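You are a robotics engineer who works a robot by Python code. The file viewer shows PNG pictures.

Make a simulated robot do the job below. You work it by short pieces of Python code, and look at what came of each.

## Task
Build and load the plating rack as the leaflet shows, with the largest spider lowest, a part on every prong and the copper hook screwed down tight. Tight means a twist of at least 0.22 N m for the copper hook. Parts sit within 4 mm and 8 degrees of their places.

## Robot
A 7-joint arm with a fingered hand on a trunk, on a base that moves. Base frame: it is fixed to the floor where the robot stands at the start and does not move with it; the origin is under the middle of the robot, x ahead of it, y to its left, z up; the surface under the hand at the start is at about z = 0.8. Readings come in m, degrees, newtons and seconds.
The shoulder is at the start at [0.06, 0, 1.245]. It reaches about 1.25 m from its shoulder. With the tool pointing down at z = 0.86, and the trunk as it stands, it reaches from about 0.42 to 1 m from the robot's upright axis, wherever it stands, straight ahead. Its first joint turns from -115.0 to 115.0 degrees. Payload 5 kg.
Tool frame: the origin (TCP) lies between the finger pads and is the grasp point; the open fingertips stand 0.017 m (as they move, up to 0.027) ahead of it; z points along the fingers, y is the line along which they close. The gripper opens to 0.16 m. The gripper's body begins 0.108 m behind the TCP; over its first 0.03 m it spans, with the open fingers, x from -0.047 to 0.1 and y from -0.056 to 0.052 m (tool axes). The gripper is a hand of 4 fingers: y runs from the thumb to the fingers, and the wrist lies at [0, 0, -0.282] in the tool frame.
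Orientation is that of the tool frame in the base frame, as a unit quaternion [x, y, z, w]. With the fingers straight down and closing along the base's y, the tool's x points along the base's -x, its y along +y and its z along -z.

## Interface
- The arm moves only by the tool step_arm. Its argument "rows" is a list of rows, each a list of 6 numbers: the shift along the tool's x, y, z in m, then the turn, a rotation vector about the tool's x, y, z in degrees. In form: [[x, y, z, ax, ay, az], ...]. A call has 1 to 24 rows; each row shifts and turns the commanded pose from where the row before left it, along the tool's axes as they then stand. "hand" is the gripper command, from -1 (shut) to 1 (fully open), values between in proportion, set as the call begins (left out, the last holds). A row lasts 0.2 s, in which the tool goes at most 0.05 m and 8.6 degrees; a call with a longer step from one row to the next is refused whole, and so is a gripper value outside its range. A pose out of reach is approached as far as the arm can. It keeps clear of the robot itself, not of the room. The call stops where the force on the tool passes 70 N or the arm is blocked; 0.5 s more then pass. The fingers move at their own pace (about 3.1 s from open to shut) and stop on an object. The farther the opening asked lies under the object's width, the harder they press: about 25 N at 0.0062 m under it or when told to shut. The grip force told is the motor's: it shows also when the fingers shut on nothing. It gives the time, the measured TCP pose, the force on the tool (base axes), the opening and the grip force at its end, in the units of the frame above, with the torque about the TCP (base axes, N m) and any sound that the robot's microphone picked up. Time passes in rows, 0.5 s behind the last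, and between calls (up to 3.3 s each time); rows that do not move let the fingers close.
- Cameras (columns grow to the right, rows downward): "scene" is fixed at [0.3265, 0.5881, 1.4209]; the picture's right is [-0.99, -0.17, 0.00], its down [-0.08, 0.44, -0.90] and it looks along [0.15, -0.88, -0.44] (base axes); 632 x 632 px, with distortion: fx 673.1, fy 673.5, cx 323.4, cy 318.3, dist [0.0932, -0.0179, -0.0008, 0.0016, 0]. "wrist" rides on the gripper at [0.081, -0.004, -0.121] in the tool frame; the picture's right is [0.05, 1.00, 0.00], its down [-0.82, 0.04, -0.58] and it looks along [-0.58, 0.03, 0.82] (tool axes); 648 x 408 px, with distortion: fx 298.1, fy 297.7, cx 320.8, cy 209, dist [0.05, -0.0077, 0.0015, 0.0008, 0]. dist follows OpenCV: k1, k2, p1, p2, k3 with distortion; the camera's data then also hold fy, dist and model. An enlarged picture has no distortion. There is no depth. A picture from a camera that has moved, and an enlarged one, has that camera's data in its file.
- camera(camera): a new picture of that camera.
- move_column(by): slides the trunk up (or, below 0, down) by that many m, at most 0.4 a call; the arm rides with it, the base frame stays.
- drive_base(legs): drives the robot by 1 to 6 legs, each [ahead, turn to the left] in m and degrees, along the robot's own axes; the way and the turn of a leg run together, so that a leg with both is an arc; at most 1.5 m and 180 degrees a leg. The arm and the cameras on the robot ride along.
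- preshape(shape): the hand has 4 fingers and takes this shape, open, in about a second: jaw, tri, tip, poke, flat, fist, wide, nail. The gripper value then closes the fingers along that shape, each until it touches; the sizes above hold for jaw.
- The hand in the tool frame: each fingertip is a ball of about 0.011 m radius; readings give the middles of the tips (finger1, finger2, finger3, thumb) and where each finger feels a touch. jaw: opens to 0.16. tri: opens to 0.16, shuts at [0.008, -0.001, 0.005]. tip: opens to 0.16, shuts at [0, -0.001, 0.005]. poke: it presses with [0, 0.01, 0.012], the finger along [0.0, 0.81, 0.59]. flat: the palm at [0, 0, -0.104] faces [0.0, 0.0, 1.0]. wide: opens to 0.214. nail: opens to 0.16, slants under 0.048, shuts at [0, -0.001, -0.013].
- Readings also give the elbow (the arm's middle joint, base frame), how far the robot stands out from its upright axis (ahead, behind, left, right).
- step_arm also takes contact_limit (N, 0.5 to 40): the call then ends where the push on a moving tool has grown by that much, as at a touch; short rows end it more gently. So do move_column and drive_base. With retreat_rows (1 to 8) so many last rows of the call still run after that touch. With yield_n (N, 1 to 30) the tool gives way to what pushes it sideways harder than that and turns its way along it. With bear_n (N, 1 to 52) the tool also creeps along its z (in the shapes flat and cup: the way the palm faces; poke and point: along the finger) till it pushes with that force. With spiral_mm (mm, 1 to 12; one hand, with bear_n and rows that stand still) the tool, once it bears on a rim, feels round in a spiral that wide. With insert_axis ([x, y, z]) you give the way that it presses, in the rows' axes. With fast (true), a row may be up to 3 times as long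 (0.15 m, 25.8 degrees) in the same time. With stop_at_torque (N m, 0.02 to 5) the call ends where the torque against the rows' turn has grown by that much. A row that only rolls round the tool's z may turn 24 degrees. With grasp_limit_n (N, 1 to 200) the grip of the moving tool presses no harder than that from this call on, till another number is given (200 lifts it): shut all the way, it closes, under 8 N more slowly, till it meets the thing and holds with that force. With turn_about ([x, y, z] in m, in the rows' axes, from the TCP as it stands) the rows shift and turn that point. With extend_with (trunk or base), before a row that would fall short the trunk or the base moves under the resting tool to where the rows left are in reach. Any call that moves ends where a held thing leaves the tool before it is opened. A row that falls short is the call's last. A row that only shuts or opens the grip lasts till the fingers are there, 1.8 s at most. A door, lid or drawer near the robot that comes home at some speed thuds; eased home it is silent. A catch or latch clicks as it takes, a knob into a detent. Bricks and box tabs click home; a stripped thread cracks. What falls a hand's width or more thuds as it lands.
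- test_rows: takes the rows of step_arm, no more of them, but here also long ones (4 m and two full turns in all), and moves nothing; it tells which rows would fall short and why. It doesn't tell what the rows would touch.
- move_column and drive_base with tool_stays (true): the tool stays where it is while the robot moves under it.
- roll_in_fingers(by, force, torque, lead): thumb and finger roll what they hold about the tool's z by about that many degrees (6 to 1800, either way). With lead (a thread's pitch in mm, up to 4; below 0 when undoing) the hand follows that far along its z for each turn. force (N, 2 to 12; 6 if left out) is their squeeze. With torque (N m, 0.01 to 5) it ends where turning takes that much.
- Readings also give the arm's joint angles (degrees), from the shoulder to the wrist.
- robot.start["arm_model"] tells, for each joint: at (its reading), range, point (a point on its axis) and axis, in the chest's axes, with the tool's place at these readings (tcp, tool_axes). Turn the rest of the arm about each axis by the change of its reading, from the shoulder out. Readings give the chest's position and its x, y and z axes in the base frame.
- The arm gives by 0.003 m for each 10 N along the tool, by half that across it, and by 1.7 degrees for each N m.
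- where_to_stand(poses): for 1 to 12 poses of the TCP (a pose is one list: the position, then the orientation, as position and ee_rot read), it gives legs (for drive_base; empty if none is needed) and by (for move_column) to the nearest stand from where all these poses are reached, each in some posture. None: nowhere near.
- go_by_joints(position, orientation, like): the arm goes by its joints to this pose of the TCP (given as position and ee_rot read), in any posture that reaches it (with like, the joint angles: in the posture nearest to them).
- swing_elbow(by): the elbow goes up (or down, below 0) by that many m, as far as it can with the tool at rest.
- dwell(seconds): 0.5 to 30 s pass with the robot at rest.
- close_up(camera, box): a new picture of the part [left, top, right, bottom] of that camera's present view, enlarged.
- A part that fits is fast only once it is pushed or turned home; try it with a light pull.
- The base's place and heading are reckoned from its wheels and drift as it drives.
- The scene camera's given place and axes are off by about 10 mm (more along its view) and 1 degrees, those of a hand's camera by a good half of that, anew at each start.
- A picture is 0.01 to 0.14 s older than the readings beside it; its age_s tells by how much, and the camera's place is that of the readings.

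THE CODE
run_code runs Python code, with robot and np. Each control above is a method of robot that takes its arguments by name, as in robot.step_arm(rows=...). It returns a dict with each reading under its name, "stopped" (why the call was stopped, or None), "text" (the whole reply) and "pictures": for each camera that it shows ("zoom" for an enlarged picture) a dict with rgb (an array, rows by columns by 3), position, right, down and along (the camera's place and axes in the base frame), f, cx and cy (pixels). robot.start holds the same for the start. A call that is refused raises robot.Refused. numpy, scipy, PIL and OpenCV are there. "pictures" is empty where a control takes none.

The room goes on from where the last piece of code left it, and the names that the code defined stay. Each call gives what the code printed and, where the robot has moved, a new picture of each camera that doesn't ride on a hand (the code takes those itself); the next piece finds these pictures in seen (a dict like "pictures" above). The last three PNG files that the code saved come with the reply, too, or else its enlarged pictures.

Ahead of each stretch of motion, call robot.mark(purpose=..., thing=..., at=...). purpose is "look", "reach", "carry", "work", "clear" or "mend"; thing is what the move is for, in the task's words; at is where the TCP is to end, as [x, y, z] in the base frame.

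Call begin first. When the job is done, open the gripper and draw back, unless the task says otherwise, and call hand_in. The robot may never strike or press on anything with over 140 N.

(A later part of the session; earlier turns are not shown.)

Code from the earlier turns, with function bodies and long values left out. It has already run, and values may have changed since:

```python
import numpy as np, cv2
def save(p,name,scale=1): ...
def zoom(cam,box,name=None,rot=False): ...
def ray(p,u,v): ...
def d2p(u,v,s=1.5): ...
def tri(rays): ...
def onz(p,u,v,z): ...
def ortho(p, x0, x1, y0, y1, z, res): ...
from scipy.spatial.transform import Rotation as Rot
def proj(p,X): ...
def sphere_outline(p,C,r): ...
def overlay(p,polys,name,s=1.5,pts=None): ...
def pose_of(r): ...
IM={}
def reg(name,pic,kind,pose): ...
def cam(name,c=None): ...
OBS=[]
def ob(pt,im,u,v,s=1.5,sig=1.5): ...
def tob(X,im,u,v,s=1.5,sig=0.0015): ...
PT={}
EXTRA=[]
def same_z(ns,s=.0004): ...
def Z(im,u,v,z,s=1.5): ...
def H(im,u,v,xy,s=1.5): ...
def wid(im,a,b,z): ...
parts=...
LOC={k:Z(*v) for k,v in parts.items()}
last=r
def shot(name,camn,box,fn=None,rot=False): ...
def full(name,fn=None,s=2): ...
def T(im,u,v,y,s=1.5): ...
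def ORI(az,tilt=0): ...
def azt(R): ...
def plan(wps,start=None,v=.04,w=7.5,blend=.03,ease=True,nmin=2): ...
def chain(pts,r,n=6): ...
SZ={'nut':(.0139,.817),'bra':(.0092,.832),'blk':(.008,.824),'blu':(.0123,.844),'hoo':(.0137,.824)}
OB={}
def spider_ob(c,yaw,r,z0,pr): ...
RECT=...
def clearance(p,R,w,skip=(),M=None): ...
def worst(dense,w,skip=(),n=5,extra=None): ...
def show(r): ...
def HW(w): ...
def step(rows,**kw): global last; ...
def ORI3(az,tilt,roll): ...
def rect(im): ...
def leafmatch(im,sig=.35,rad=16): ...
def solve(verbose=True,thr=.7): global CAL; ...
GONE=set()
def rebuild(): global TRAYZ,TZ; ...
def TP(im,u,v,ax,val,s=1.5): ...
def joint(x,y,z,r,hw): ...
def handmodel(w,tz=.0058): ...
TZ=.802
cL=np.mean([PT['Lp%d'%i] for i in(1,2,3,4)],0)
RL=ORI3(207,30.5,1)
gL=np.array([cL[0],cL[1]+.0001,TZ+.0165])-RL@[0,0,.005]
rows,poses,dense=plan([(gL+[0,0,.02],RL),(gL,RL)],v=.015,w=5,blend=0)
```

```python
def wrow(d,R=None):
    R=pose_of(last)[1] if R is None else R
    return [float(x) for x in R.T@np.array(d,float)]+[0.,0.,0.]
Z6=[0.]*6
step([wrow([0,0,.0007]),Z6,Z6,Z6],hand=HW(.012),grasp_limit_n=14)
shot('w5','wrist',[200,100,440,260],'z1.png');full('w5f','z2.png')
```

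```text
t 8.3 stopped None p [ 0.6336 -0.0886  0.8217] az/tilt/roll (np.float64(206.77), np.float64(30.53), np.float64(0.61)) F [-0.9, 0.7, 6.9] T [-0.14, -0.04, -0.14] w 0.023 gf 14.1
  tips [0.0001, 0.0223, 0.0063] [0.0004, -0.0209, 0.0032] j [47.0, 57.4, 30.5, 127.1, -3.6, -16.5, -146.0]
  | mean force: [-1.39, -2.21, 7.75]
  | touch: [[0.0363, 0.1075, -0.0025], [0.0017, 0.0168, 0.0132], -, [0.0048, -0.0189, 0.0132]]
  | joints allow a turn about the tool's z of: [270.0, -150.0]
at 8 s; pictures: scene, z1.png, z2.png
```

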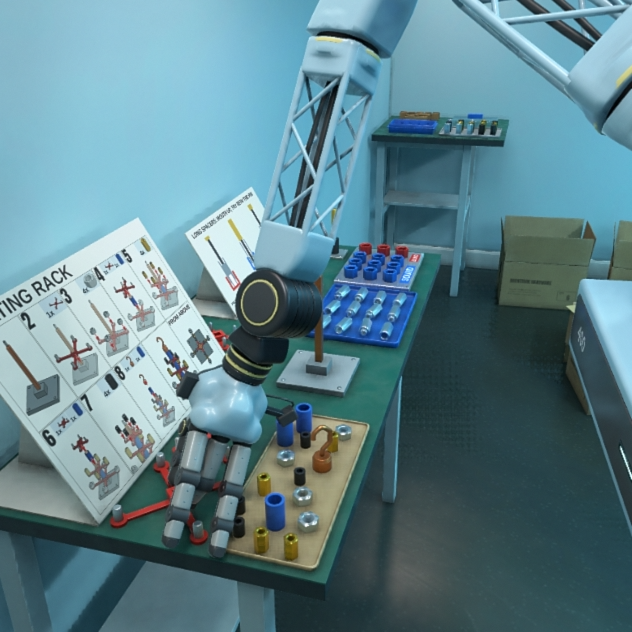

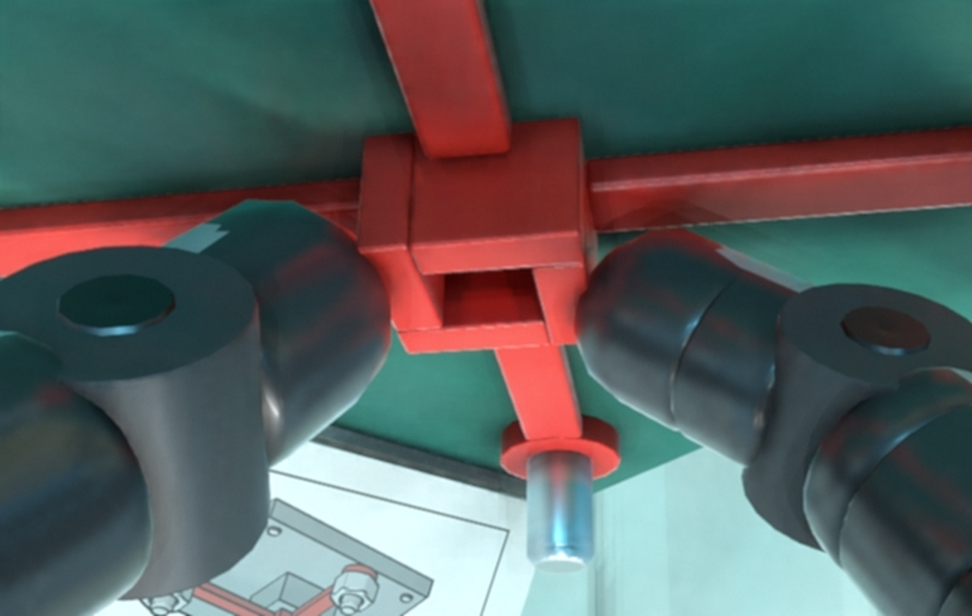

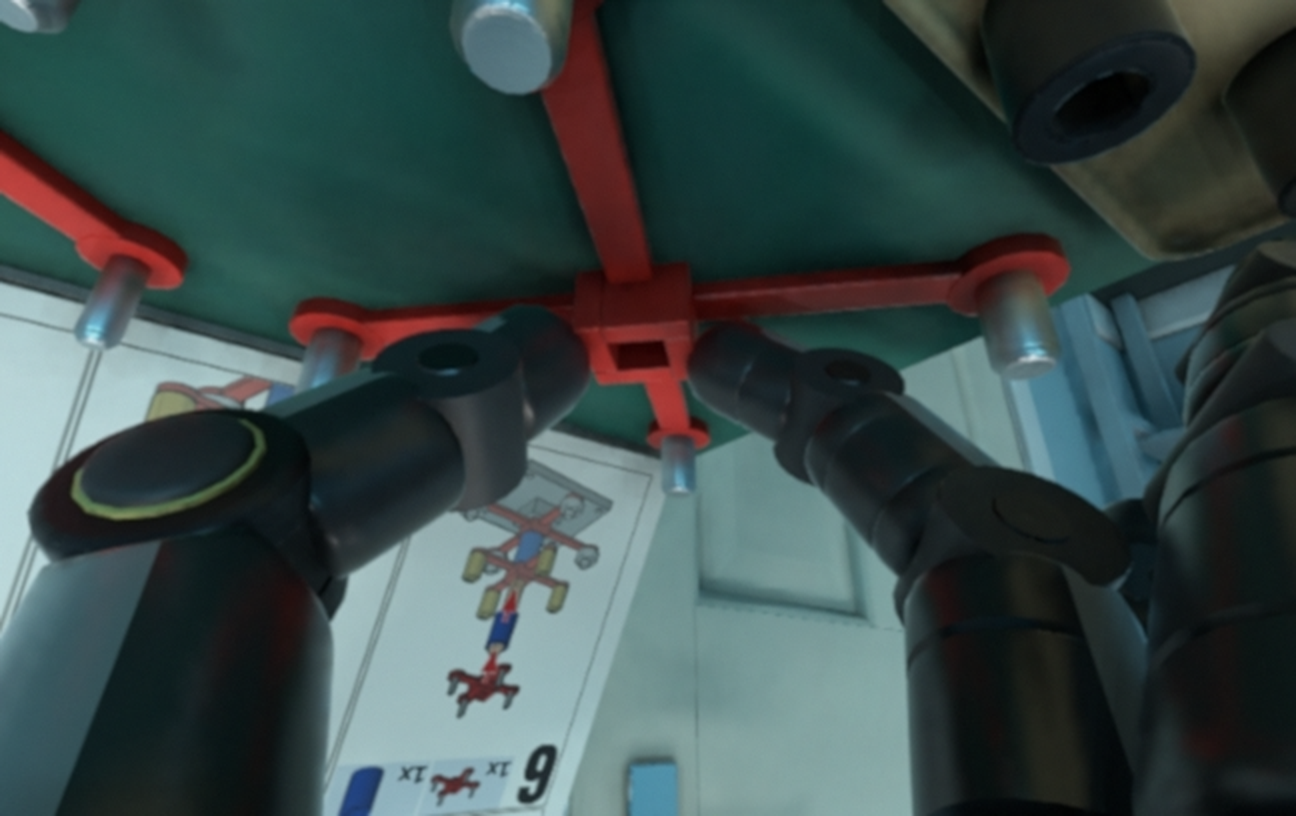

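```python
print(last['fingertips'])
robot.mark(purpose='carry',thing='largest spider',at=[0.510,-0.434,0.853])
p0,R0=pose_of(last)
step([wrow([0,0,d]) for d in(.004,.008,.014,.02,.02,.01)])
print(last['fingertips'])
full('w6f','z1.png');shot('h6','scene',[100,380,330,590],'z2.png')
```

```text
[[0.0289, 0.1138, -0.0059], [0.0001, 0.0223, 0.0063], [-0.0302, 0.1178, -0.0103], [0.0004, -0.0209, 0.0032]]
t 9.7 stopped stopped in row 5: the held thing left the tool; the commanded pose is now the measured one p [ 0.6365 -0.088   0.8429] az/tilt/roll (np.float64(207.17), np.float64(30.46), np.float64(1.14)) F [-0.4, 0.0, -0.6] T [0.01, -0.01, 0.02] w 0.0102 gf 13.6
  tips [0.0001, 0.0069, 0.0017] [0.0, -0.0124, 0.0007] j [47.7, 54.9, 31.4, 127.6, -4.7, -14.1, -144.1]
  | joints allow a turn about the tool's z of: [290.0, -150.0]
  | stopped in row 5: the held thing left the tool; the commanded pose is now the measured one
[[0.0302, 0.1003, 0.0018], [0.0001, 0.0069, 0.0017], [-0.0303, 0.0959, 0.0038], [0.0, -0.0124, 0.0007]]
at 10 s; pictures: scene, z1.png, z2.png
```

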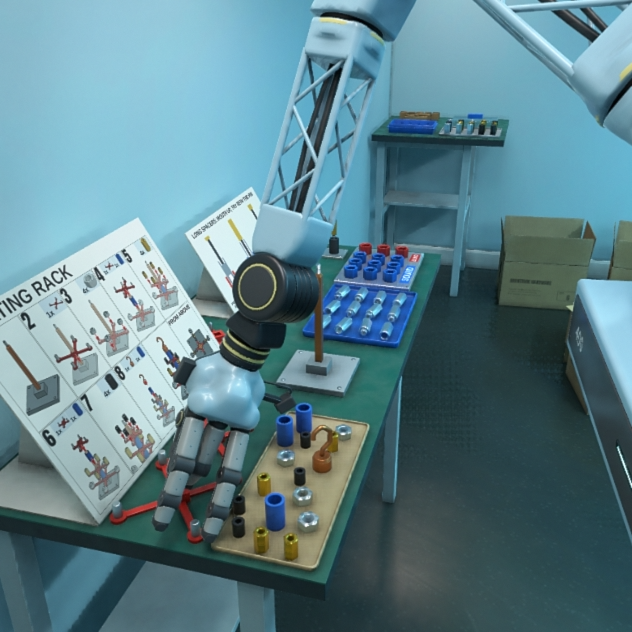

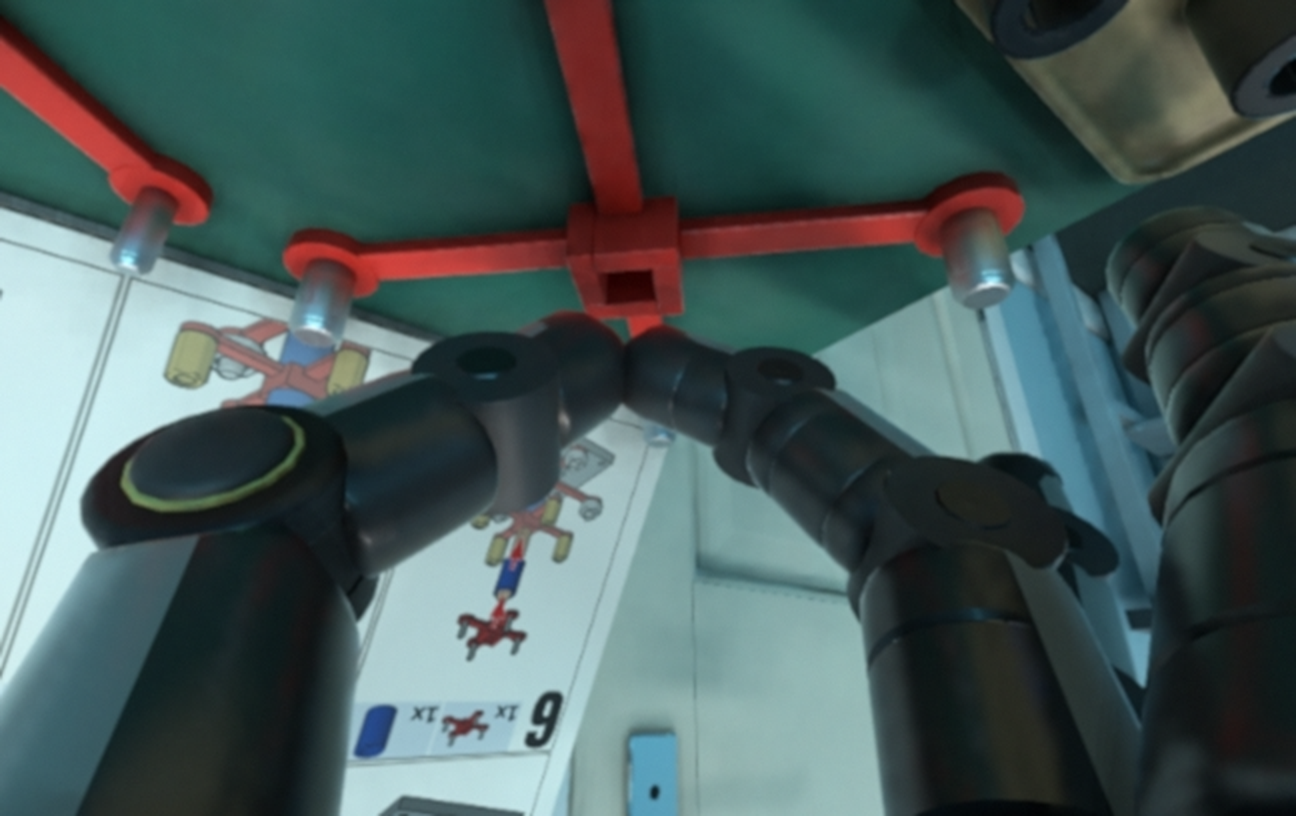

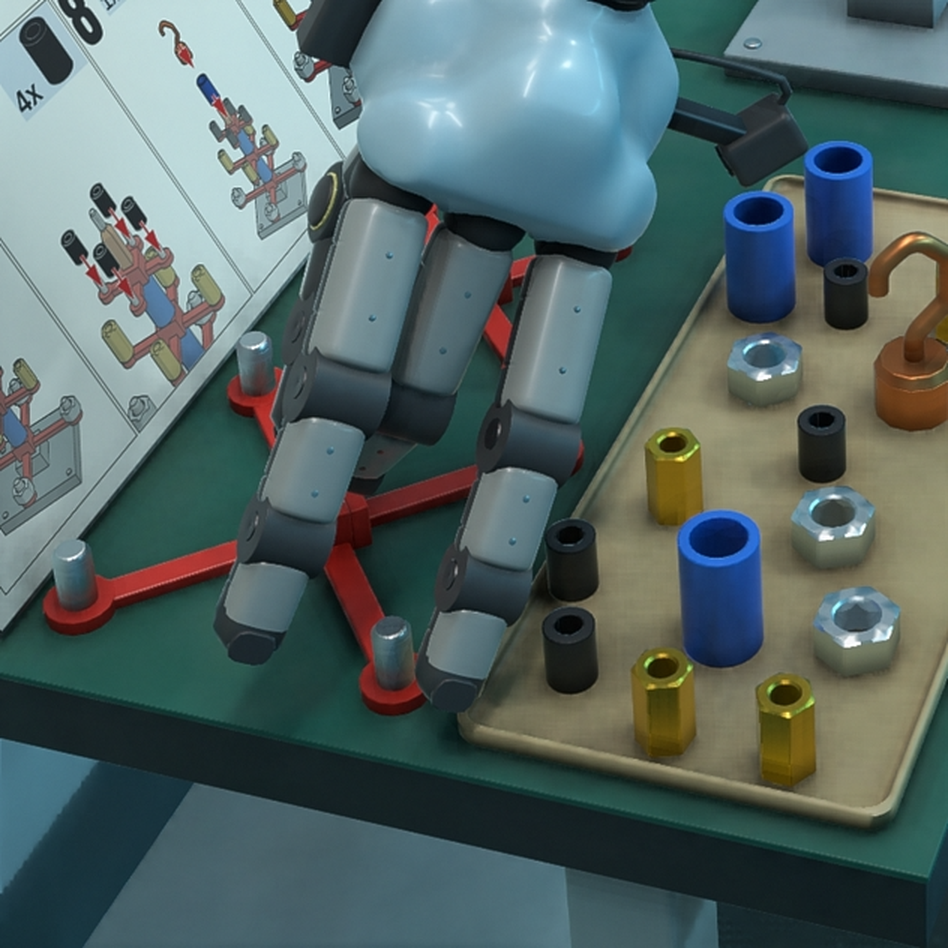

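```python
robot.mark(purpose='mend',thing='largest spider',at=[0.625,-0.095,0.89])
shot('w6a','wrist',[120,60,540,240],'z1.png')
def ORIL(a,phi,tilt):
    # tool vector a -> horizontal direction phi; lean 'tilt' about it, camera side down
    a=np.array(a,float);a/=np.linalg.norm(a);n=np.array([0,0,-1.]);n-=a*(n@a);n/=np.linalg.norm(n)
    b=np.cross(a,n);b*=np.sign(b[0]);t=np.radians(tilt);u=n*np.cos(t)-b*np.sin(t)
    A=np.array([np.cos(np.radians(phi)),np.sin(np.radians(phi)),0]);U=np.array([0,0,1.])
    return np.stack([A,U,np.cross(A,U)],1)@np.stack([a,u,np.cross(a,u)],0)
def handwide(w):
    M=handmodel(.033);k=(w-.16)/.054
    h=w/2+.011;t=w/2+.013;z=.006-.018*k*(.6+.4*k)
    for n,x in(('f1',.03),('f2',0),('f3',-.03)):
        ft,fd,fp=[x,h,z],[x,.0846+.016*k,z-.026+.006*k],[x,.0706+.005*k,-.0585-.005*k]
        M[n]=np.array(chain([ft,fd,fp,[x,.037,-.106]],.011)+joint(*fd,.0115,.011)+joint(*fp,.013,.012))
    tt,td,tp=[0,-t,z-.002],[0,-.0843-.016*k,z-.028+.006*k],[0,-.0664-.006*k,-.059-.005*k]
    M['th']=np.array(chain([tt,td,tp,[0,-.037,-.106]],.013)+joint(*td,.0145,.013)+joint(*tp,.017,.015))
    return M
def worstM(dense,M,skip=(),n=6):
    best={}
    for p,R in zip(*dense):
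        for k,d in clearance(p,R,0,skip,M).items(): best[k]=min(best.get(k,9),d)
    return [(k[0]+'-'+k[1],round(float(d)*1000,1)) for k,d in sorted(best.items(),key=lambda x:x[1])[:n]]
zp=PT['Lp3'][2]
q=[Z('h6',*u,zp) for u in[(254,340),(392,626),(70,549)]];print(q,(q[0]+q[1])/2,np.degrees(np.arctan2(*(q[1]-q[0])[[1,0]])))
c2=(q[0]+q[1])/2;phi=np.degrees(np.arctan2(*(q[1]-q[0])[[1,0]]))
OB['L']=spider_ob(c2,phi,.0775,TZ,.006)
# leaflet plane from its features
F=np.array([PT[n] for n in PT if n[0]=='F']);cF=F.mean(0);nF=np.linalg.svd(F-cF)[2][2];print(cF,nF,(RECT['leaf'][0]-cF)@nF,(RECT['leaf'][0]+RECT['leaf'][1]-cF)@nF)
tf=np.array([.03,.0935,.005]);tt=np.array([0,-.0955,.003])
for tilt in(30,34):
    R=ORIL(tf-tt,phi,tilt);g=np.array([c2[0],c2[1],TZ+.0165])-R@((tf+tt)/2+[0,.001,0])
    print(tilt,g,azt(R),worstM(([g+[0,0,d] for d in(0,.01,.02,.04)],[R]*4),handwide(.174),n=8))
    Rm=ORIL(tf-tt,84,tilt);gm=np.array([.5122,-.4342,.8316+.0165])-Rm@((tf+tt)/2+[0,.001,0])
    print('  mast',worstM(([gm+[0,0,d] for d in np.arange(0,.2,.01)],[Rm]*20),handwide(.165)))
```

```text
[array([ 0.6855, -0.1526,  0.8266]), array([ 0.5919, -0.029 ,  0.8266]), array([ 0.7011, -0.0442,  0.8266])] [ 0.6387 -0.0908  0.8266] 127.10437533456458
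[ 0.7662 -0.2354  0.9279] [ 0.8632 -0.0871 -0.4972] 0.0077441973373251075 0.008948232502232175
30 [ 0.6488 -0.0862  0.8293] (np.float64(209.57), np.float64(29.5), np.float64(5.01)) [('th-L', 1.4), ('f1-L', 2.2), ('th-M', 2.2), ('th-leaf', 3.4), ('th-table', 6.0), ('f1-table', 8.8), ('f2-L', 14.0), ('f1-blk4', 19.5)]
  mast [('palm-mast', -5.0), ('f3-mast', 11.1), ('f2-mast', 30.3), ('th-mast', 30.6), ('f1-mast', 31.4), ('th-table', 34.1)]
34 [ 0.6482 -0.0866  0.8301] (np.float64(209.94), np.float64(33.43), np.float64(5.52)) [('th-M', 0.8), ('th-L', 1.6), ('f1-L', 2.3), ('th-leaf', 3.4), ('th-table', 5.9), ('f1-table', 8.7), ('f2-L', 13.8), ('f1-blk4', 17.6)]
  mast [('palm-mast', 3.8), ('f3-mast', 15.2), ('th-mast', 30.6), ('f1-mast', 31.4), ('th-table', 34.1), ('f2-mast', 35.9)]
at 10 s; pictures: z1.png
```

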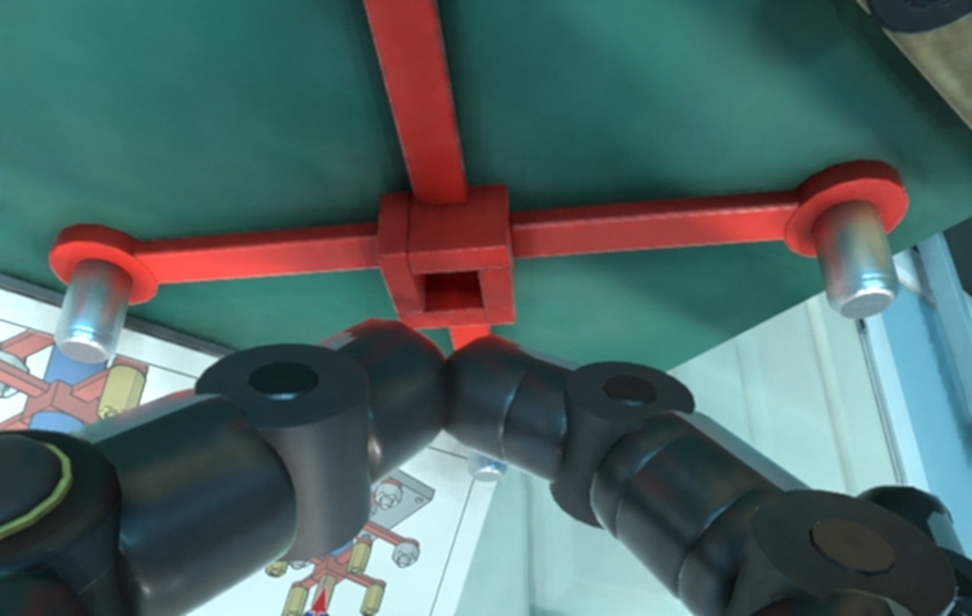

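```python
for n,q in {'Lc1':(408,358),'Lc2':(361,254),'Lc3':(583,238),'Lc4':(599,348),'Lb3':(582,125),'Lp4':(561,568)}.items(): ob(n,'w4',*q,sig=2)
# idle fingers move a little with the grip: loosen their points
OBS[:]=[(o[0],o[1],o[2],o[3],o[4]*(3 if o[0][0]=='@' and o[1]!='h1' else 1)) for o in OBS]
OBS[:]=[o for o in OBS if not(o[0]=='Lp1' and o[1]=='wsp') and not(o[0]=='Lhub' and o[1] in('w2a','wsp')) and o[0]!='blk1']
PT.pop('blk1',None);PT['Lhub_']=PT['Lhub'].copy()
EXTRA[2]=lambda X:(X['Mhub'][2]-np.mean([X['Lc%d'%i][2] for i in(1,2,3,4)]))/.0004
EXTRA[4]=same_z(['blk3','blk4'])
tob([.0001,.0269,.0058],'w3b',690,507,1.5,.0006);tob([.0003,-.0302,.004],'w3b',232,481,1.5,.0008)
solve(['Mhub','top','Lp1','Lp2','Lp3','Lp4','Lc1','Lc2','Lc3','Lc4','Lb3'],thr=.9)
for im,tips in(('w4',[[-0.0002,0.0265,0.0067],[0.0,-0.0288,0.0036]]),('w5',[[0.0001,0.0223,0.0063],[0.0004,-0.0209,0.0032]])):
    pp,RR=IM[im]['pose'];tp=np.array(tips)@RR.T+pp;print(im,tp)
    overlay(cam(im),[sphere_outline(cam(im),tp[0],.011),sphere_outline(cam(im),tp[1],.013),proj(cam(im),[PT['Lc%d'%i] for i in(1,2,3,4,1)])],'z_%s.png'%im)
```

```text
cost 43.2 558 scene rot [ 0.1421 -0.4809  0.1428] t [ 7.0551 -1.8541 18.0155] wrist rot [ 0.0365 -0.0859 -0.5902] t [ 3.0363  5.6232 17.1005]
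sd [0.0943 0.1864 0.0717] [2.6276 1.529  1.1122] [0.1106 0.1108 0.1442] [0.4811 0.4933 0.6154]
 pose [ 0.56  -0.309  1.218] [-0.017 -0.013 -0.007] [ 0.13 -0.12 -0.04]
 pose [ 0.56  -0.309  1.219] [-0.002  0.041 -0.027] [-0.   -0.18 -0.01]
 pose [ 0.596 -0.197  1.058] [ 0.02  -0.02   0.026] [-0.02  0.84  0.17]
 pose [ 0.634 -0.089  0.823] [-0.002  0.002 -0.005] [ 0.17 -0.81 -0.1 ]
 pose [ 0.635 -0.092  0.874] [-0.002  0.004  0.006] [-0.16  0.35  0.07]
Lb3 [ 0.6202 -0.0838  0.8017] [0.6 0.6 0.7]
Lc1 [ 0.6549 -0.0876  0.817 ] [0.7 0.7 0.6]
Lc2 [ 0.6358 -0.103   0.8169] [0.7 0.6 0.6]
Lc3 [ 0.6202 -0.0839  0.8169] [0.6 0.6 0.6]
Lc4 [ 0.6391 -0.0684  0.8173] [0.6 0.6 0.6]
Lp1 [ 0.6863 -0.1458  0.8261] [0.8 0.7 0.7]
Lp2 [ 0.5772 -0.1351  0.8261] [0.7 0.6 0.7]
Lp3 [ 0.5885 -0.0262  0.8262] [0.6 0.7 0.6]
Lp4 [ 0.6974 -0.037   0.826 ] [0.7 0.7 0.6]
Mhub [ 0.634  -0.2198  0.8173] [0.9 0.7 0.7]
top [ 0.5125 -0.4334  1.0107] [1.  0.7 1.1]
 res ('@3b', 'h2', array([ 0.49, -1.24]))
 res ('@1b', 'h2', array([ 0.29, -1.2 ]))
 res ('@1b', 'h3', array([ 1.3 , -1.31]))
 res ('@1c', 'h3', array([ 1.25, -1.37]))
 res ('@1d', 'h3', array([ 1.16, -1.13]))
w4 [[ 0.6251 -0.0638  0.8176]
 [ 0.6486 -0.1139  0.8195]]
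w5 [[ 0.6263 -0.0672  0.8165]
 [ 0.6441 -0.1067  0.8185]]
at 10 s; pictures: z_w4.png, z_w5.png
```

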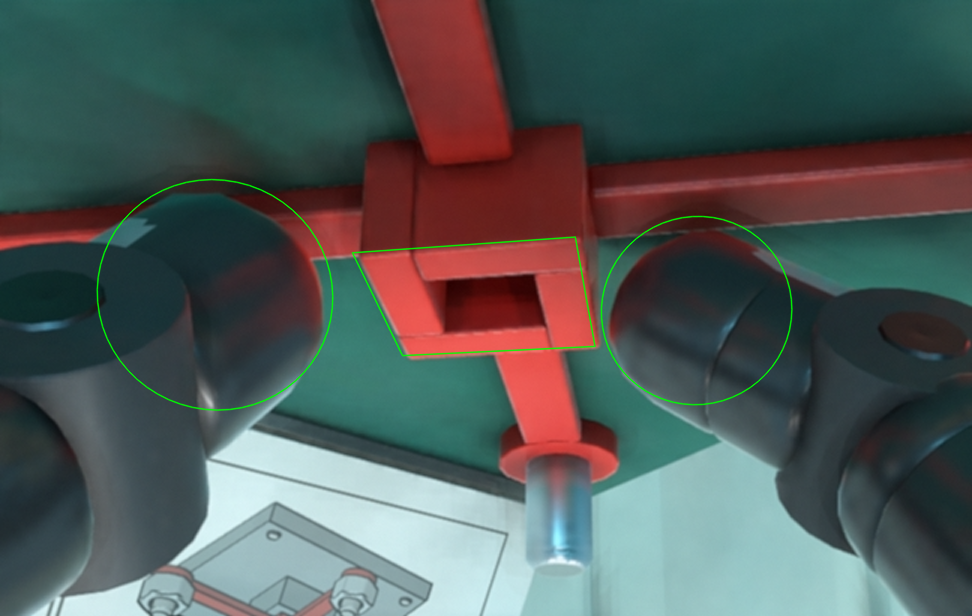

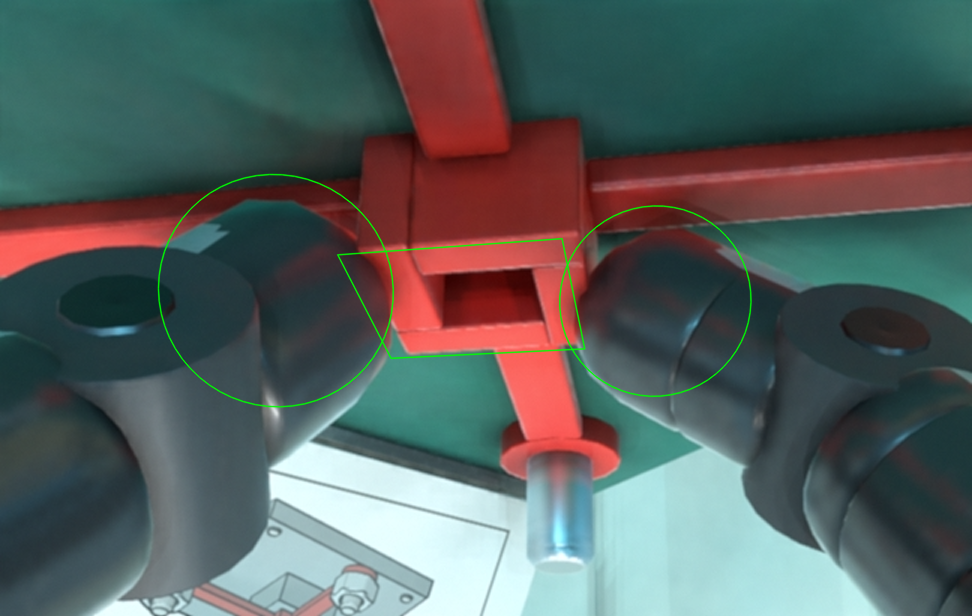

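```python
TZ=.8013
def rebuild():
    global TRAYZ
    TRAYZ=PT['blue2'][2]-.040
    hs={'nut':.0136,'bra':.028,'blk':.020,'blu':.040,'hoo':0}
    for k,v in parts.items():
        if k in GONE: OB.pop(k,None);continue
        LOC[k]=PT[k].copy() if k in PT and k!='hook' else Z(v[0],v[1],v[2],TRAYZ+hs[k[:3]])
        OB[k]=[(LOC[k][0],LOC[k][1],SZ[k[:3]][0],.8,TRAYZ+(hs[k[:3]] or .02))]
    if 'hook' not in GONE: OB['hook'].append((LOC['hook'][0],LOC['hook'][1],.018,.82,TRAYZ+.071))
    if 'M' not in GONE: OB['M']=spider_ob(np.mean([PT['Mp%d'%i] for i in(1,2,3,4)],0),39.3,.0555,TZ,.0035)
    LOC['S']=Z('wsm',475,318,TZ+.016)
    if 'S' not in GONE: OB['S']=spider_ob(LOC['S'],39.3,.036,TZ,.0035)
    m=PT['top'];OB['mast']=[(m[0],m[1],.0075,.8,m[2]-.018),(m[0],m[1],.004,.8,m[2]),(m[0],m[1],.028,.8,m[2]-.18),(m[0],m[1],.07,.8,m[2]-.198)]
rebuild()
F=np.array([PT[n] for n in PT if n[0]=='F']);cF=F.mean(0);nF=np.linalg.svd(F-cF)[2][2];nF*=np.sign(nF[0])
e0=Z('sc0',98,525,TZ,1);e1=Z('sc0',230,363,TZ,1)
pj=lambda X:X-nF*((X-cF)@nF-.002)
up=np.cross(nF,e1-e0);up*=np.sign(up[2])/np.linalg.norm(up)
RECT['leaf']=(pj(e0),pj(e1)-pj(e0),up*.305);print(RECT['leaf'])
ta=Z('Lpr',567,612,.806);tb=Z('trayA',245,190,.806);print('tray edge',ta,tb,Z('Lpr',905,17,.806),'table end',Z('Lpr',0,705,TZ),Z('Lpr',948,910,TZ))
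tc=[Z('trayB',20,640,.807),Z('trayB',790,820,.807),Z('trayA',897,270,.807),Z('trayA',265,172,.807)];print(tc)
OB['rim']=[(*(a+(b-a)*t)[:2],.0025,.8,.8075) for a,b in zip(tc,tc[1:]+tc[:1]) for t in np.linspace(0,1,50)]
zp=PT['Lp3'][2];q=[Z('h6',*u,zp) for u in[(254,340),(392,626),(70,549)]];c2=(q[0]+q[1])/2;phi=np.degrees(np.arctan2(*(q[1]-q[0])[[1,0]]))
print(c2,phi,Z('w6a',84,352,zp),Z('w6a',866,303,zp))
def dv(a): return np.array([np.cos(np.radians(a)),np.sin(np.radians(a)),0])
te=(tb-ta)/np.linalg.norm(tb-ta);tn=np.array([-te[1],te[0],0]);ta2=Z('Lpr',905,17,.806)
for s,a in((0,127),(.011,127),(.013,127),(.015,120)):
    c3=c2+s*dv(a);OB['L']=spider_ob(c3,phi,.0775,TZ,.006)
    R=ORIL(tf-tt,phi,35);g=np.array([c3[0],c3[1],TZ+.017])-R@((tf+tt)/2+[0,.001,0])
    print(s,a,'disc-tray',[round(((c3+.0775*dv(phi+k)-ta2)@tn-.011)*1000,1) for k in(0,90)],worstM(([g+[0,0,d] for d in(0,.01,.02,.04)],[R]*4),handwide(.173),n=9))
```

```text
(array([ 0.7181, -0.0279,  0.8035]), array([-0.0417, -0.419 , -0.0001]), array([ 0.151 , -0.0151,  0.2646]))
tray edge [ 0.5693 -0.0153  0.806 ] [ 0.5417 -0.2998  0.806 ] [ 0.5632 -0.0839  0.806 ] table end [ 0.6111 -0.0032  0.8013] [0.5332 0.0043 0.8013]
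[array([ 0.5669, -0.0132,  0.807 ]), array([0.4382, 0.0026, 0.807 ]), array([ 0.409 , -0.2928,  0.807 ]), array([ 0.5387, -0.3053,  0.807 ])]
[ 0.6387 -0.0893  0.8262] 127.17671100692651 [ 0.689  -0.1506  0.8262] [ 0.5924 -0.025   0.8262]
0 127 disc-tray [np.float64(12.1), np.float64(7.8)] [('th-leaf', -2.0), ('th-M', 1.0), ('th-L', 1.2), ('f1-L', 2.0), ('f1-rim', 4.8), ('th-table', 5.5), ('f1-table', 8.2), ('f2-L', 13.8), ('f1-blk4', 17.4)]
0.011 127 disc-tray [np.float64(4.7), np.float64(0.3)] [('th-L', 1.2), ('f1-L', 2.0), ('th-leaf', 4.4), ('f1-rim', 4.8), ('th-table', 5.5), ('th-M', 8.0), ('f1-table', 8.2), ('f2-L', 13.8), ('f1-blk4', 15.4)]
0.013 127 disc-tray [np.float64(3.3), np.float64(-1.0)] [('th-L', 1.2), ('f1-L', 2.0), ('th-table', 5.5), ('f1-rim', 5.5), ('th-leaf', 5.6), ('f1-table', 8.2), ('th-M', 9.5), ('f2-L', 13.8), ('f1-blk4', 14.8)]
0.015 120 disc-tray [np.float64(3.4), np.float64(-0.9)] [('th-L', 1.2), ('f1-L', 2.0), ('th-table', 5.5), ('th-leaf', 5.6), ('f1-rim', 7.2), ('f1-table', 8.2), ('th-M', 11.2), ('f2-L', 13.8), ('f1-blk4', 16.0)]
at 10 s; pictures: none, as the robot has not moved
```

```python
c2=np.array([.639,-.0888,0]);OB['L']=spider_ob(c2,phi,.0775,TZ,.006)
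Rp=ORI3(207,30.5,1)
a=np.array([c2[0],c2[1],TZ+.018])-Rp@[0,0,.005]+.0015*dv(120)
b=a+(.011+.004-.0015+.0005)*dv(120)
rows1,_,d1=plan([(a+[0,0,.012],Rp),(a,Rp)],v=.005,blend=0)
rows2,_,d2=plan([(b,Rp)],start=(a,Rp),v=.004)
print(worst(d1,.033),worst(d2,.033,skip=('L',)))
robot.mark(purpose='mend',thing='largest spider',at=[float(x) for x in b])
step(rows1+rows2,hand=HW(.033),grasp_limit_n=6)
c3=c2+.011*dv(120)
RW=ORIL(tf-tt,phi,35);gW=np.array([c3[0],c3[1],TZ+.017])-RW@((tf+tt)/2+[0,.001,0])
p0,R0=pose_of(last)
up=gW+[-.004,.002,.05]
rows,_,d=plan([(p0+[0,0,.02]-.002*dv(120),R0),(up,RW)],v=.025,blend=.008);print(worst(d,.033,skip=('L',)))
step(rows)
OB['L']=spider_ob(c3,phi,.0775,TZ,.006)
print(worstM(([pose_of(last)[0]],[pose_of(last)[1]]),handwide(.214)))
full('w7f','z1.png');shot('h7','scene',[100,400,290,590],'z2.png')
```

```text
[('th-L', 1.5), ('f2-L', 2.9), ('th-table', 5.6), ('f1-blk4', 5.7), ('f2-table', 7.1)] [('th-table', 5.6), ('f1-blk4', 5.7), ('f2-table', 7.1), ('f1-rim', 8.6), ('f1-table', 9.7)]
t 12.6 stopped None p [ 0.6267 -0.0772  0.8233] az/tilt/roll (np.float64(206.94), np.float64(30.47), np.float64(0.83)) F [0.2, -0.6, 0.1] T [-0.01, -0.04, -0.04] w 0.0343 gf 0.0
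  tips [-0.0005, 0.0265, 0.0058] [0.0003, -0.0295, 0.0049] j [45.8, 56.8, 29.9, 128.3, -5.1, -17.5, -143.7]
  | touch: [-, -, -, [0.0042, -0.0232, 0.01]]
  | joints allow a turn about the tool's z of: [260.0, -150.0]
[('th-table', 5.4), ('f2-table', 6.7), ('f1-table', 9.1), ('f1-blk4', 11.7), ('f1-rim', 12.3)]
t 14.2 stopped None p [ 0.6391 -0.0734  0.8802] az/tilt/roll (np.float64(209.95), np.float64(34.38), np.float64(5.39)) F [0.4, -0.5, -0.8] T [0.05, 0.02, -0.02] w 0.0333 gf 0.2
  tips [-0.0005, 0.0265, 0.0058] [-0.0008, -0.0295, 0.0039] j [55.8, 55.6, 39.5, 127.7, -9.3, -8.2, -143.1]
  | joints allow a turn about the tool's z of: [340.0, -110.0]
[('th-leaf', 32.3), ('th-M', 43.5), ('th-L', 53.1), ('f1-brass3', 58.8), ('f1-L', 60.0), ('cam-hook', 60.5)]
at 14 s; pictures: scene, z1.png, z2.png
```

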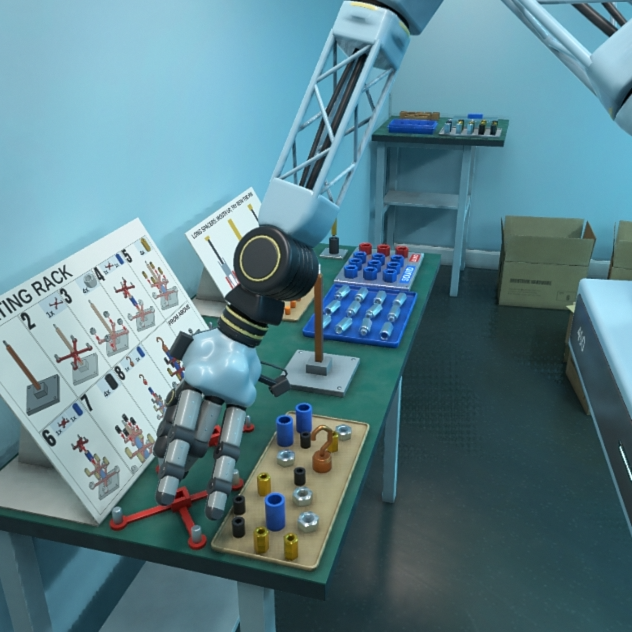

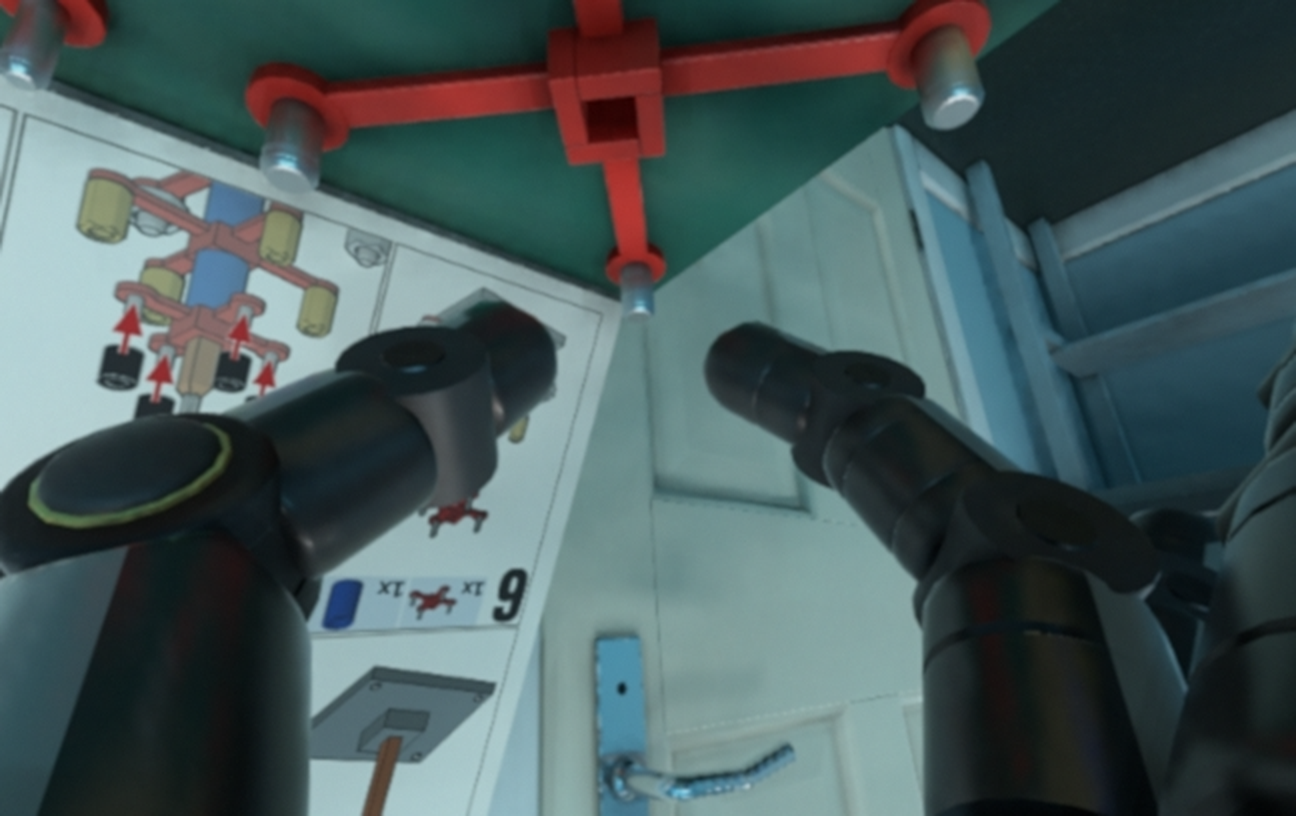

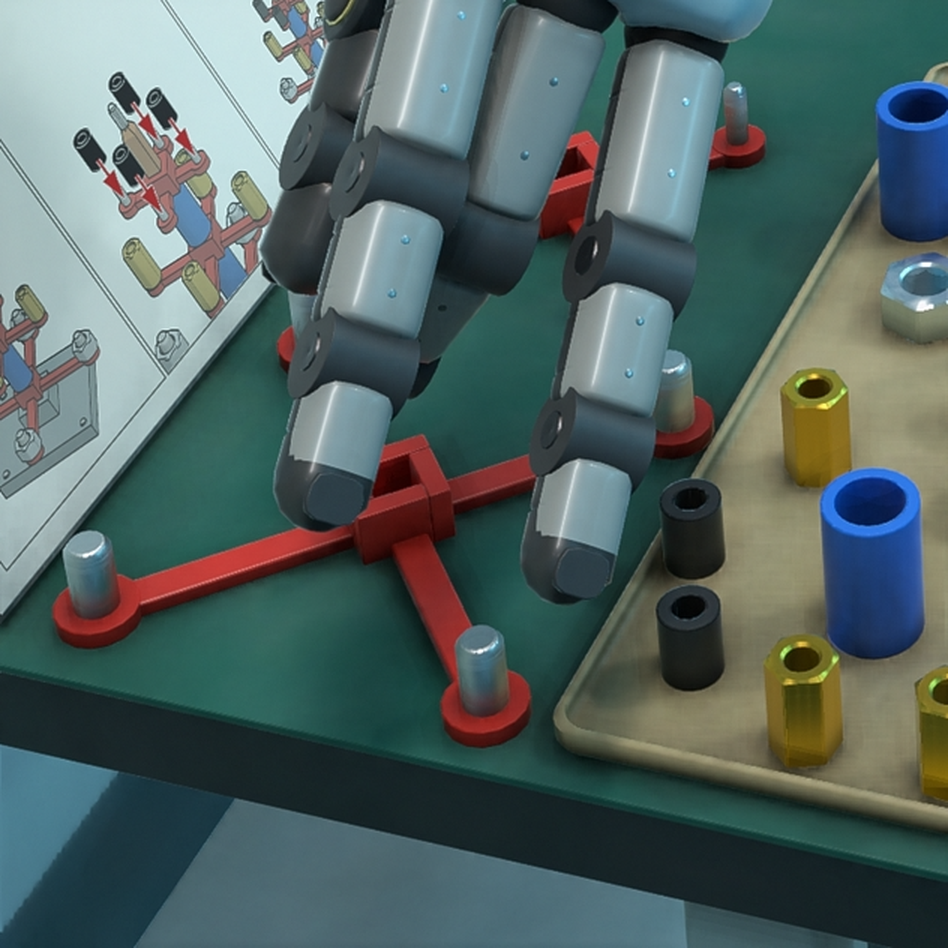

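```python
q=[Z('h7',*u,zp) for u in[(672,359),(481,638),(87,542)]];c3=(q[0]+q[2])/2;phi=np.degrees(np.arctan2(*(q[2]-q[0])[[1,0]]))+90
print(q,c3,phi,np.degrees(np.arctan2(*(q[1]-c3)[[1,0]])))
LOG=[]
CMD=pose_of(last)
print('target',up if up.shape==(3,) else None,CMD[0])
robot.mark(purpose='reach',thing='largest spider',at=[float(x) for x in gW])
last=robot.preshape(shape='wide');show(last);print(last['fingertips'])
full('w8f','z1.png');shot('w8a','wrist',[110,0,520,170],'z2.png');shot('h8','scene',[100,400,290,590],'z3.png')
```

```text
[array([ 0.5718, -0.1273,  0.8262]), array([ 0.5869, -0.0182,  0.8262]), array([ 0.6962, -0.0335,  0.8262])] [ 0.634  -0.0804  0.8262] 127.01831124725162 127.1089744508741
target [ 0.6388 -0.0732  0.8801] [ 0.6391 -0.0734  0.8802]
t 15.1 stopped None p [ 0.6389 -0.0735  0.8804] az/tilt/roll (np.float64(209.88), np.float64(34.51), np.float64(5.5)) F [0.5, 0.3, -0.2] T [0.01, 0.0, -0.03] w 0.1724 gf 0.1
  tips [-0.0009, 0.1141, -0.0082] [-0.0008, -0.1149, -0.0124] j [56.0, 55.7, 39.6, 127.7, -9.4, -8.3, -143.2]
[[0.03, 0.1189, -0.0116], [-0.0009, 0.1141, -0.0082], [-0.0299, 0.1202, -0.0117], [-0.0008, -0.1149, -0.0124]]
at 15 s; pictures: scene, z1.png, z2.png, z3.png
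```

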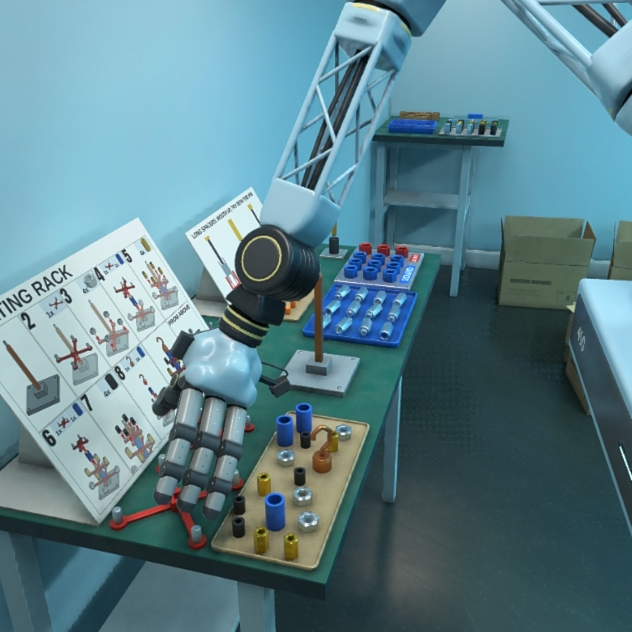

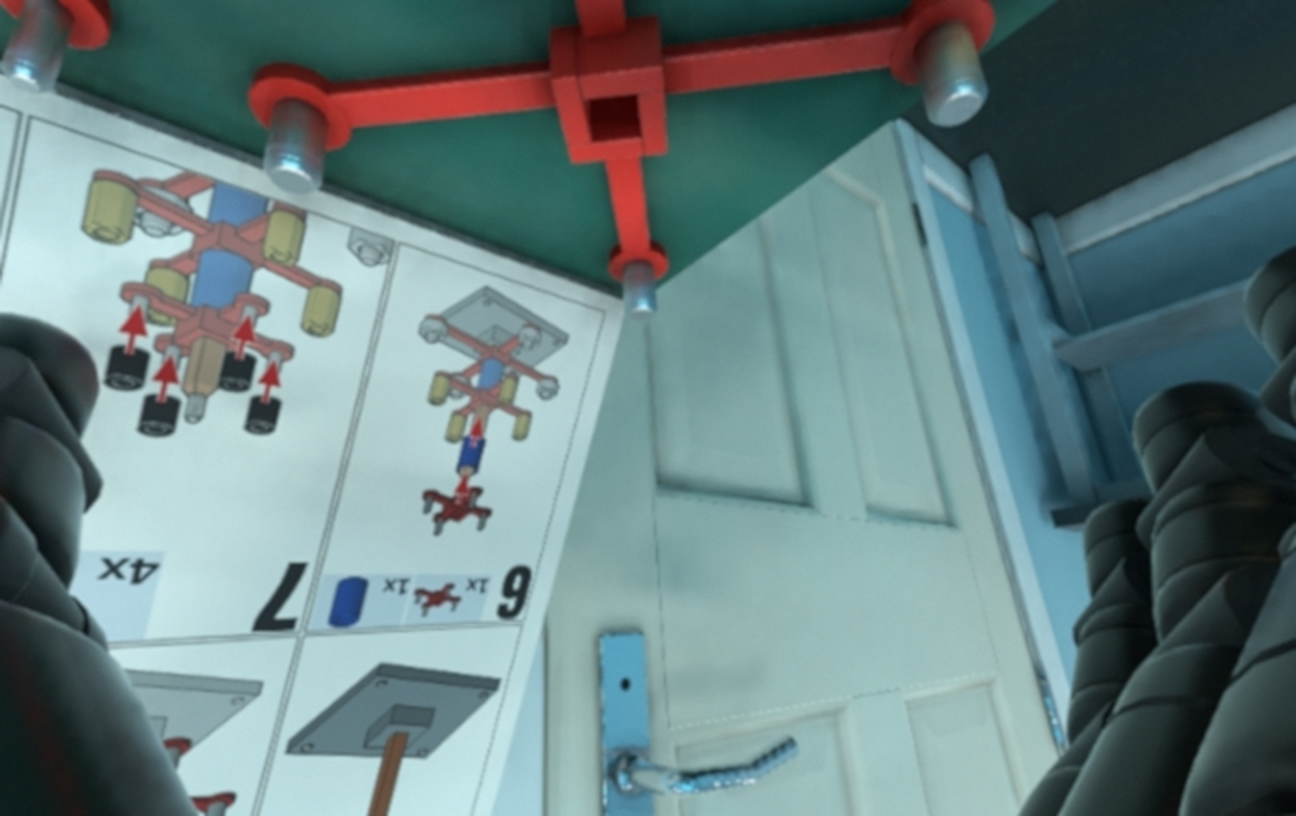

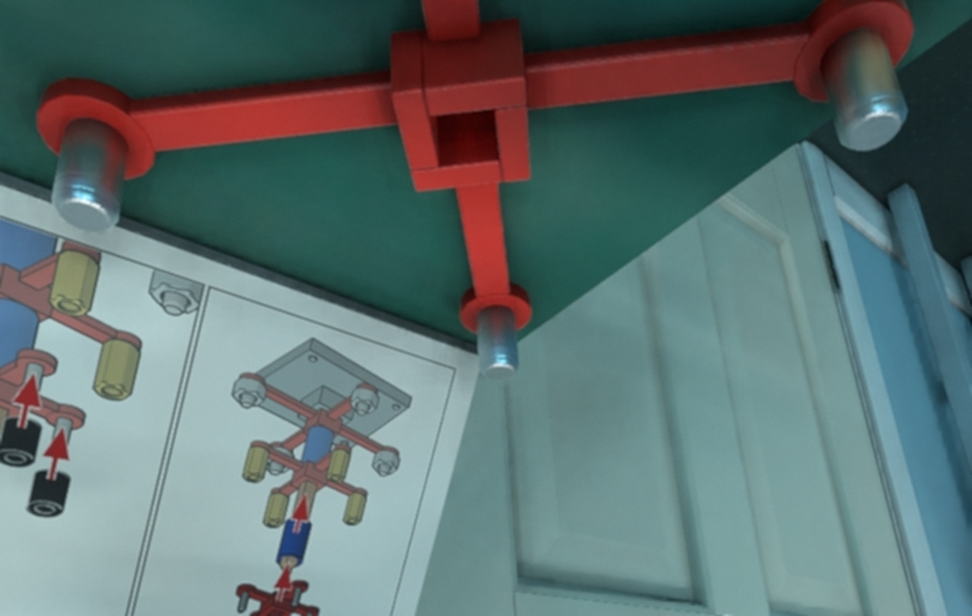

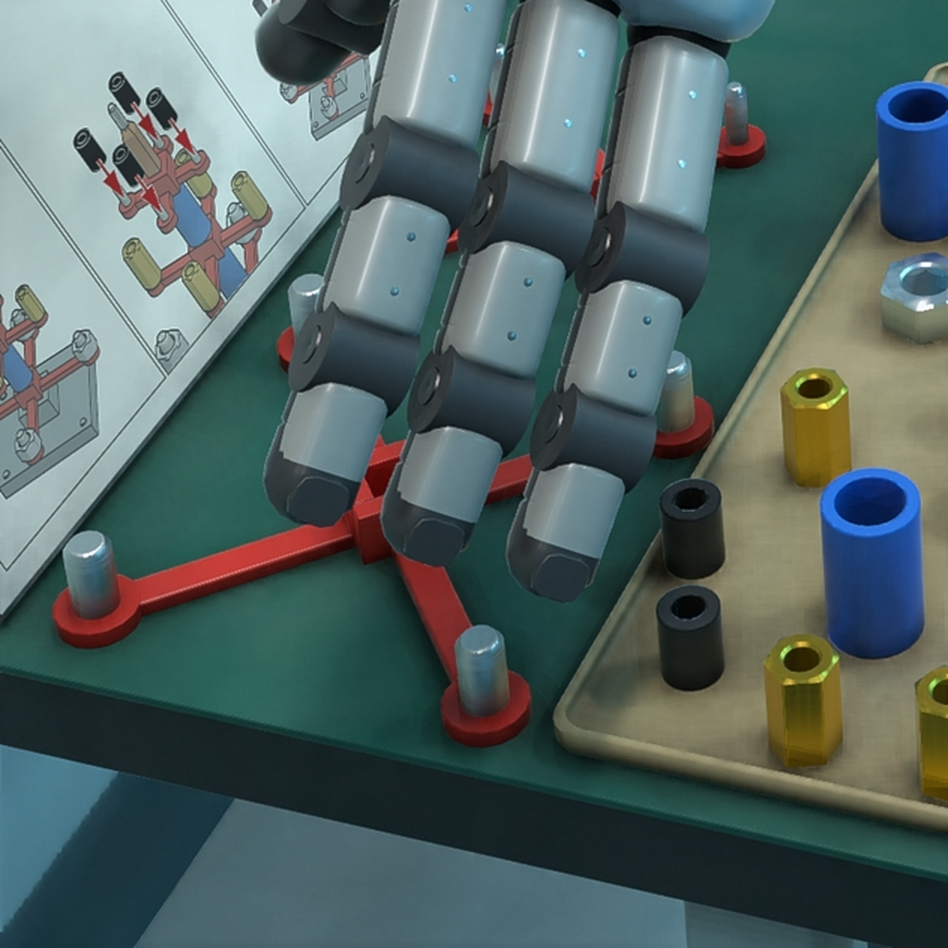

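```python
print([Z('w8a',*u,zp) for u in[(88,214),(874,133),(499,372)]],[Z('h8',*u,zp) for u in[(306,285),(481,638),(87,542)]])
def step(rows,**kw):
    global last,CMD
    last=robot.step_arm(rows=rows,**kw)
    p,R=CMD
    for r in rows: p=p+R@np.array(r[:3]);R=R@Rot.from_rotvec(np.radians(r[3:])).as_matrix()
    pm,Rm_=pose_of(last);show(last)
    if last['stopped'] or kw.get('bear_n') or kw.get('yield_n'): CMD=(pm,Rm_)
    else:
        CMD=(p,R);print('  meas-cmd mm',np.round((pm-p)*1000,1),'deg',np.round(np.degrees(Rot.from_matrix(Rm_@R.T).as_rotvec()),2))
    return last
def go(wps,pad=0,v=.04,w=7.5,blend=.03,nmin=2,**kw):
    rows,_,_=plan(wps,start=CMD,v=v,w=w,blend=blend,nmin=nmin);return step(rows+[Z6]*pad,**kw)
def dense(wps,blend=.03): return plan(wps,start=CMD,blend=blend)[2]
def wrow(d): return [float(x) for x in CMD[1].T@np.array(d,float)]+[0.,0.,0.]
CMD=pose_of(last)
OB['L']=spider_ob(c3,phi,.0775,TZ,.006)
RW=ORIL(tf-tt,phi,35);gW=np.array([c3[0],c3[1],TZ+.0165])-RW@((tf+tt)/2+[0,.001,0])
print(worstM(dense([(gW+[0,0,.028],RW)]),handwide(.2)))
go([(gW+[0,0,.028],RW)],v=.008,hand=.172/.107-1);print(last['fingertips'])
full('w9f','z1.png');shot('h9','scene',[100,400,290,590],'z2.png')
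```

```text
[array([ 0.6804, -0.1401,  0.8262]), array([ 0.5871, -0.0158,  0.8262]), array([ 0.6961, -0.0315,  0.8262])] [array([ 0.6819, -0.1411,  0.8262]), array([ 0.5869, -0.0182,  0.8262]), array([ 0.6962, -0.0335,  0.8262])]
[('th-leaf', 16.1), ('th-M', 19.6), ('th-L', 29.0), ('f1-L', 31.3), ('f1-blk4', 37.8), ('th-table', 38.9)]
t 16.8 stopped None p [ 0.644  -0.0766  0.8583] az/tilt/roll (np.float64(209.84), np.float64(34.49), np.float64(5.39)) F [0.0, 0.1, -0.2] T [-0.02, -0.02, -0.01] w 0.1749 gf 0.1
  tips [-0.0003, 0.0976, 0.0028] [-0.001, -0.0972, 0.0008] j [55.0, 58.3, 38.2, 126.1, -10.6, -9.3, -143.4]
  | joints allow a turn about the tool's z of: [320.0, -150.0]
  meas-cmd mm [ 0.7 -0.2  0.7] deg [-0.19 -0.18 -0.11]
[[0.0297, 0.0977, 0.0026], [-0.0003, 0.0976, 0.0028], [-0.0295, 0.0961, 0.0026], [-0.001, -0.0972, 0.0008]]
at 17 s; pictures: scene, z1.png, z2.png
```

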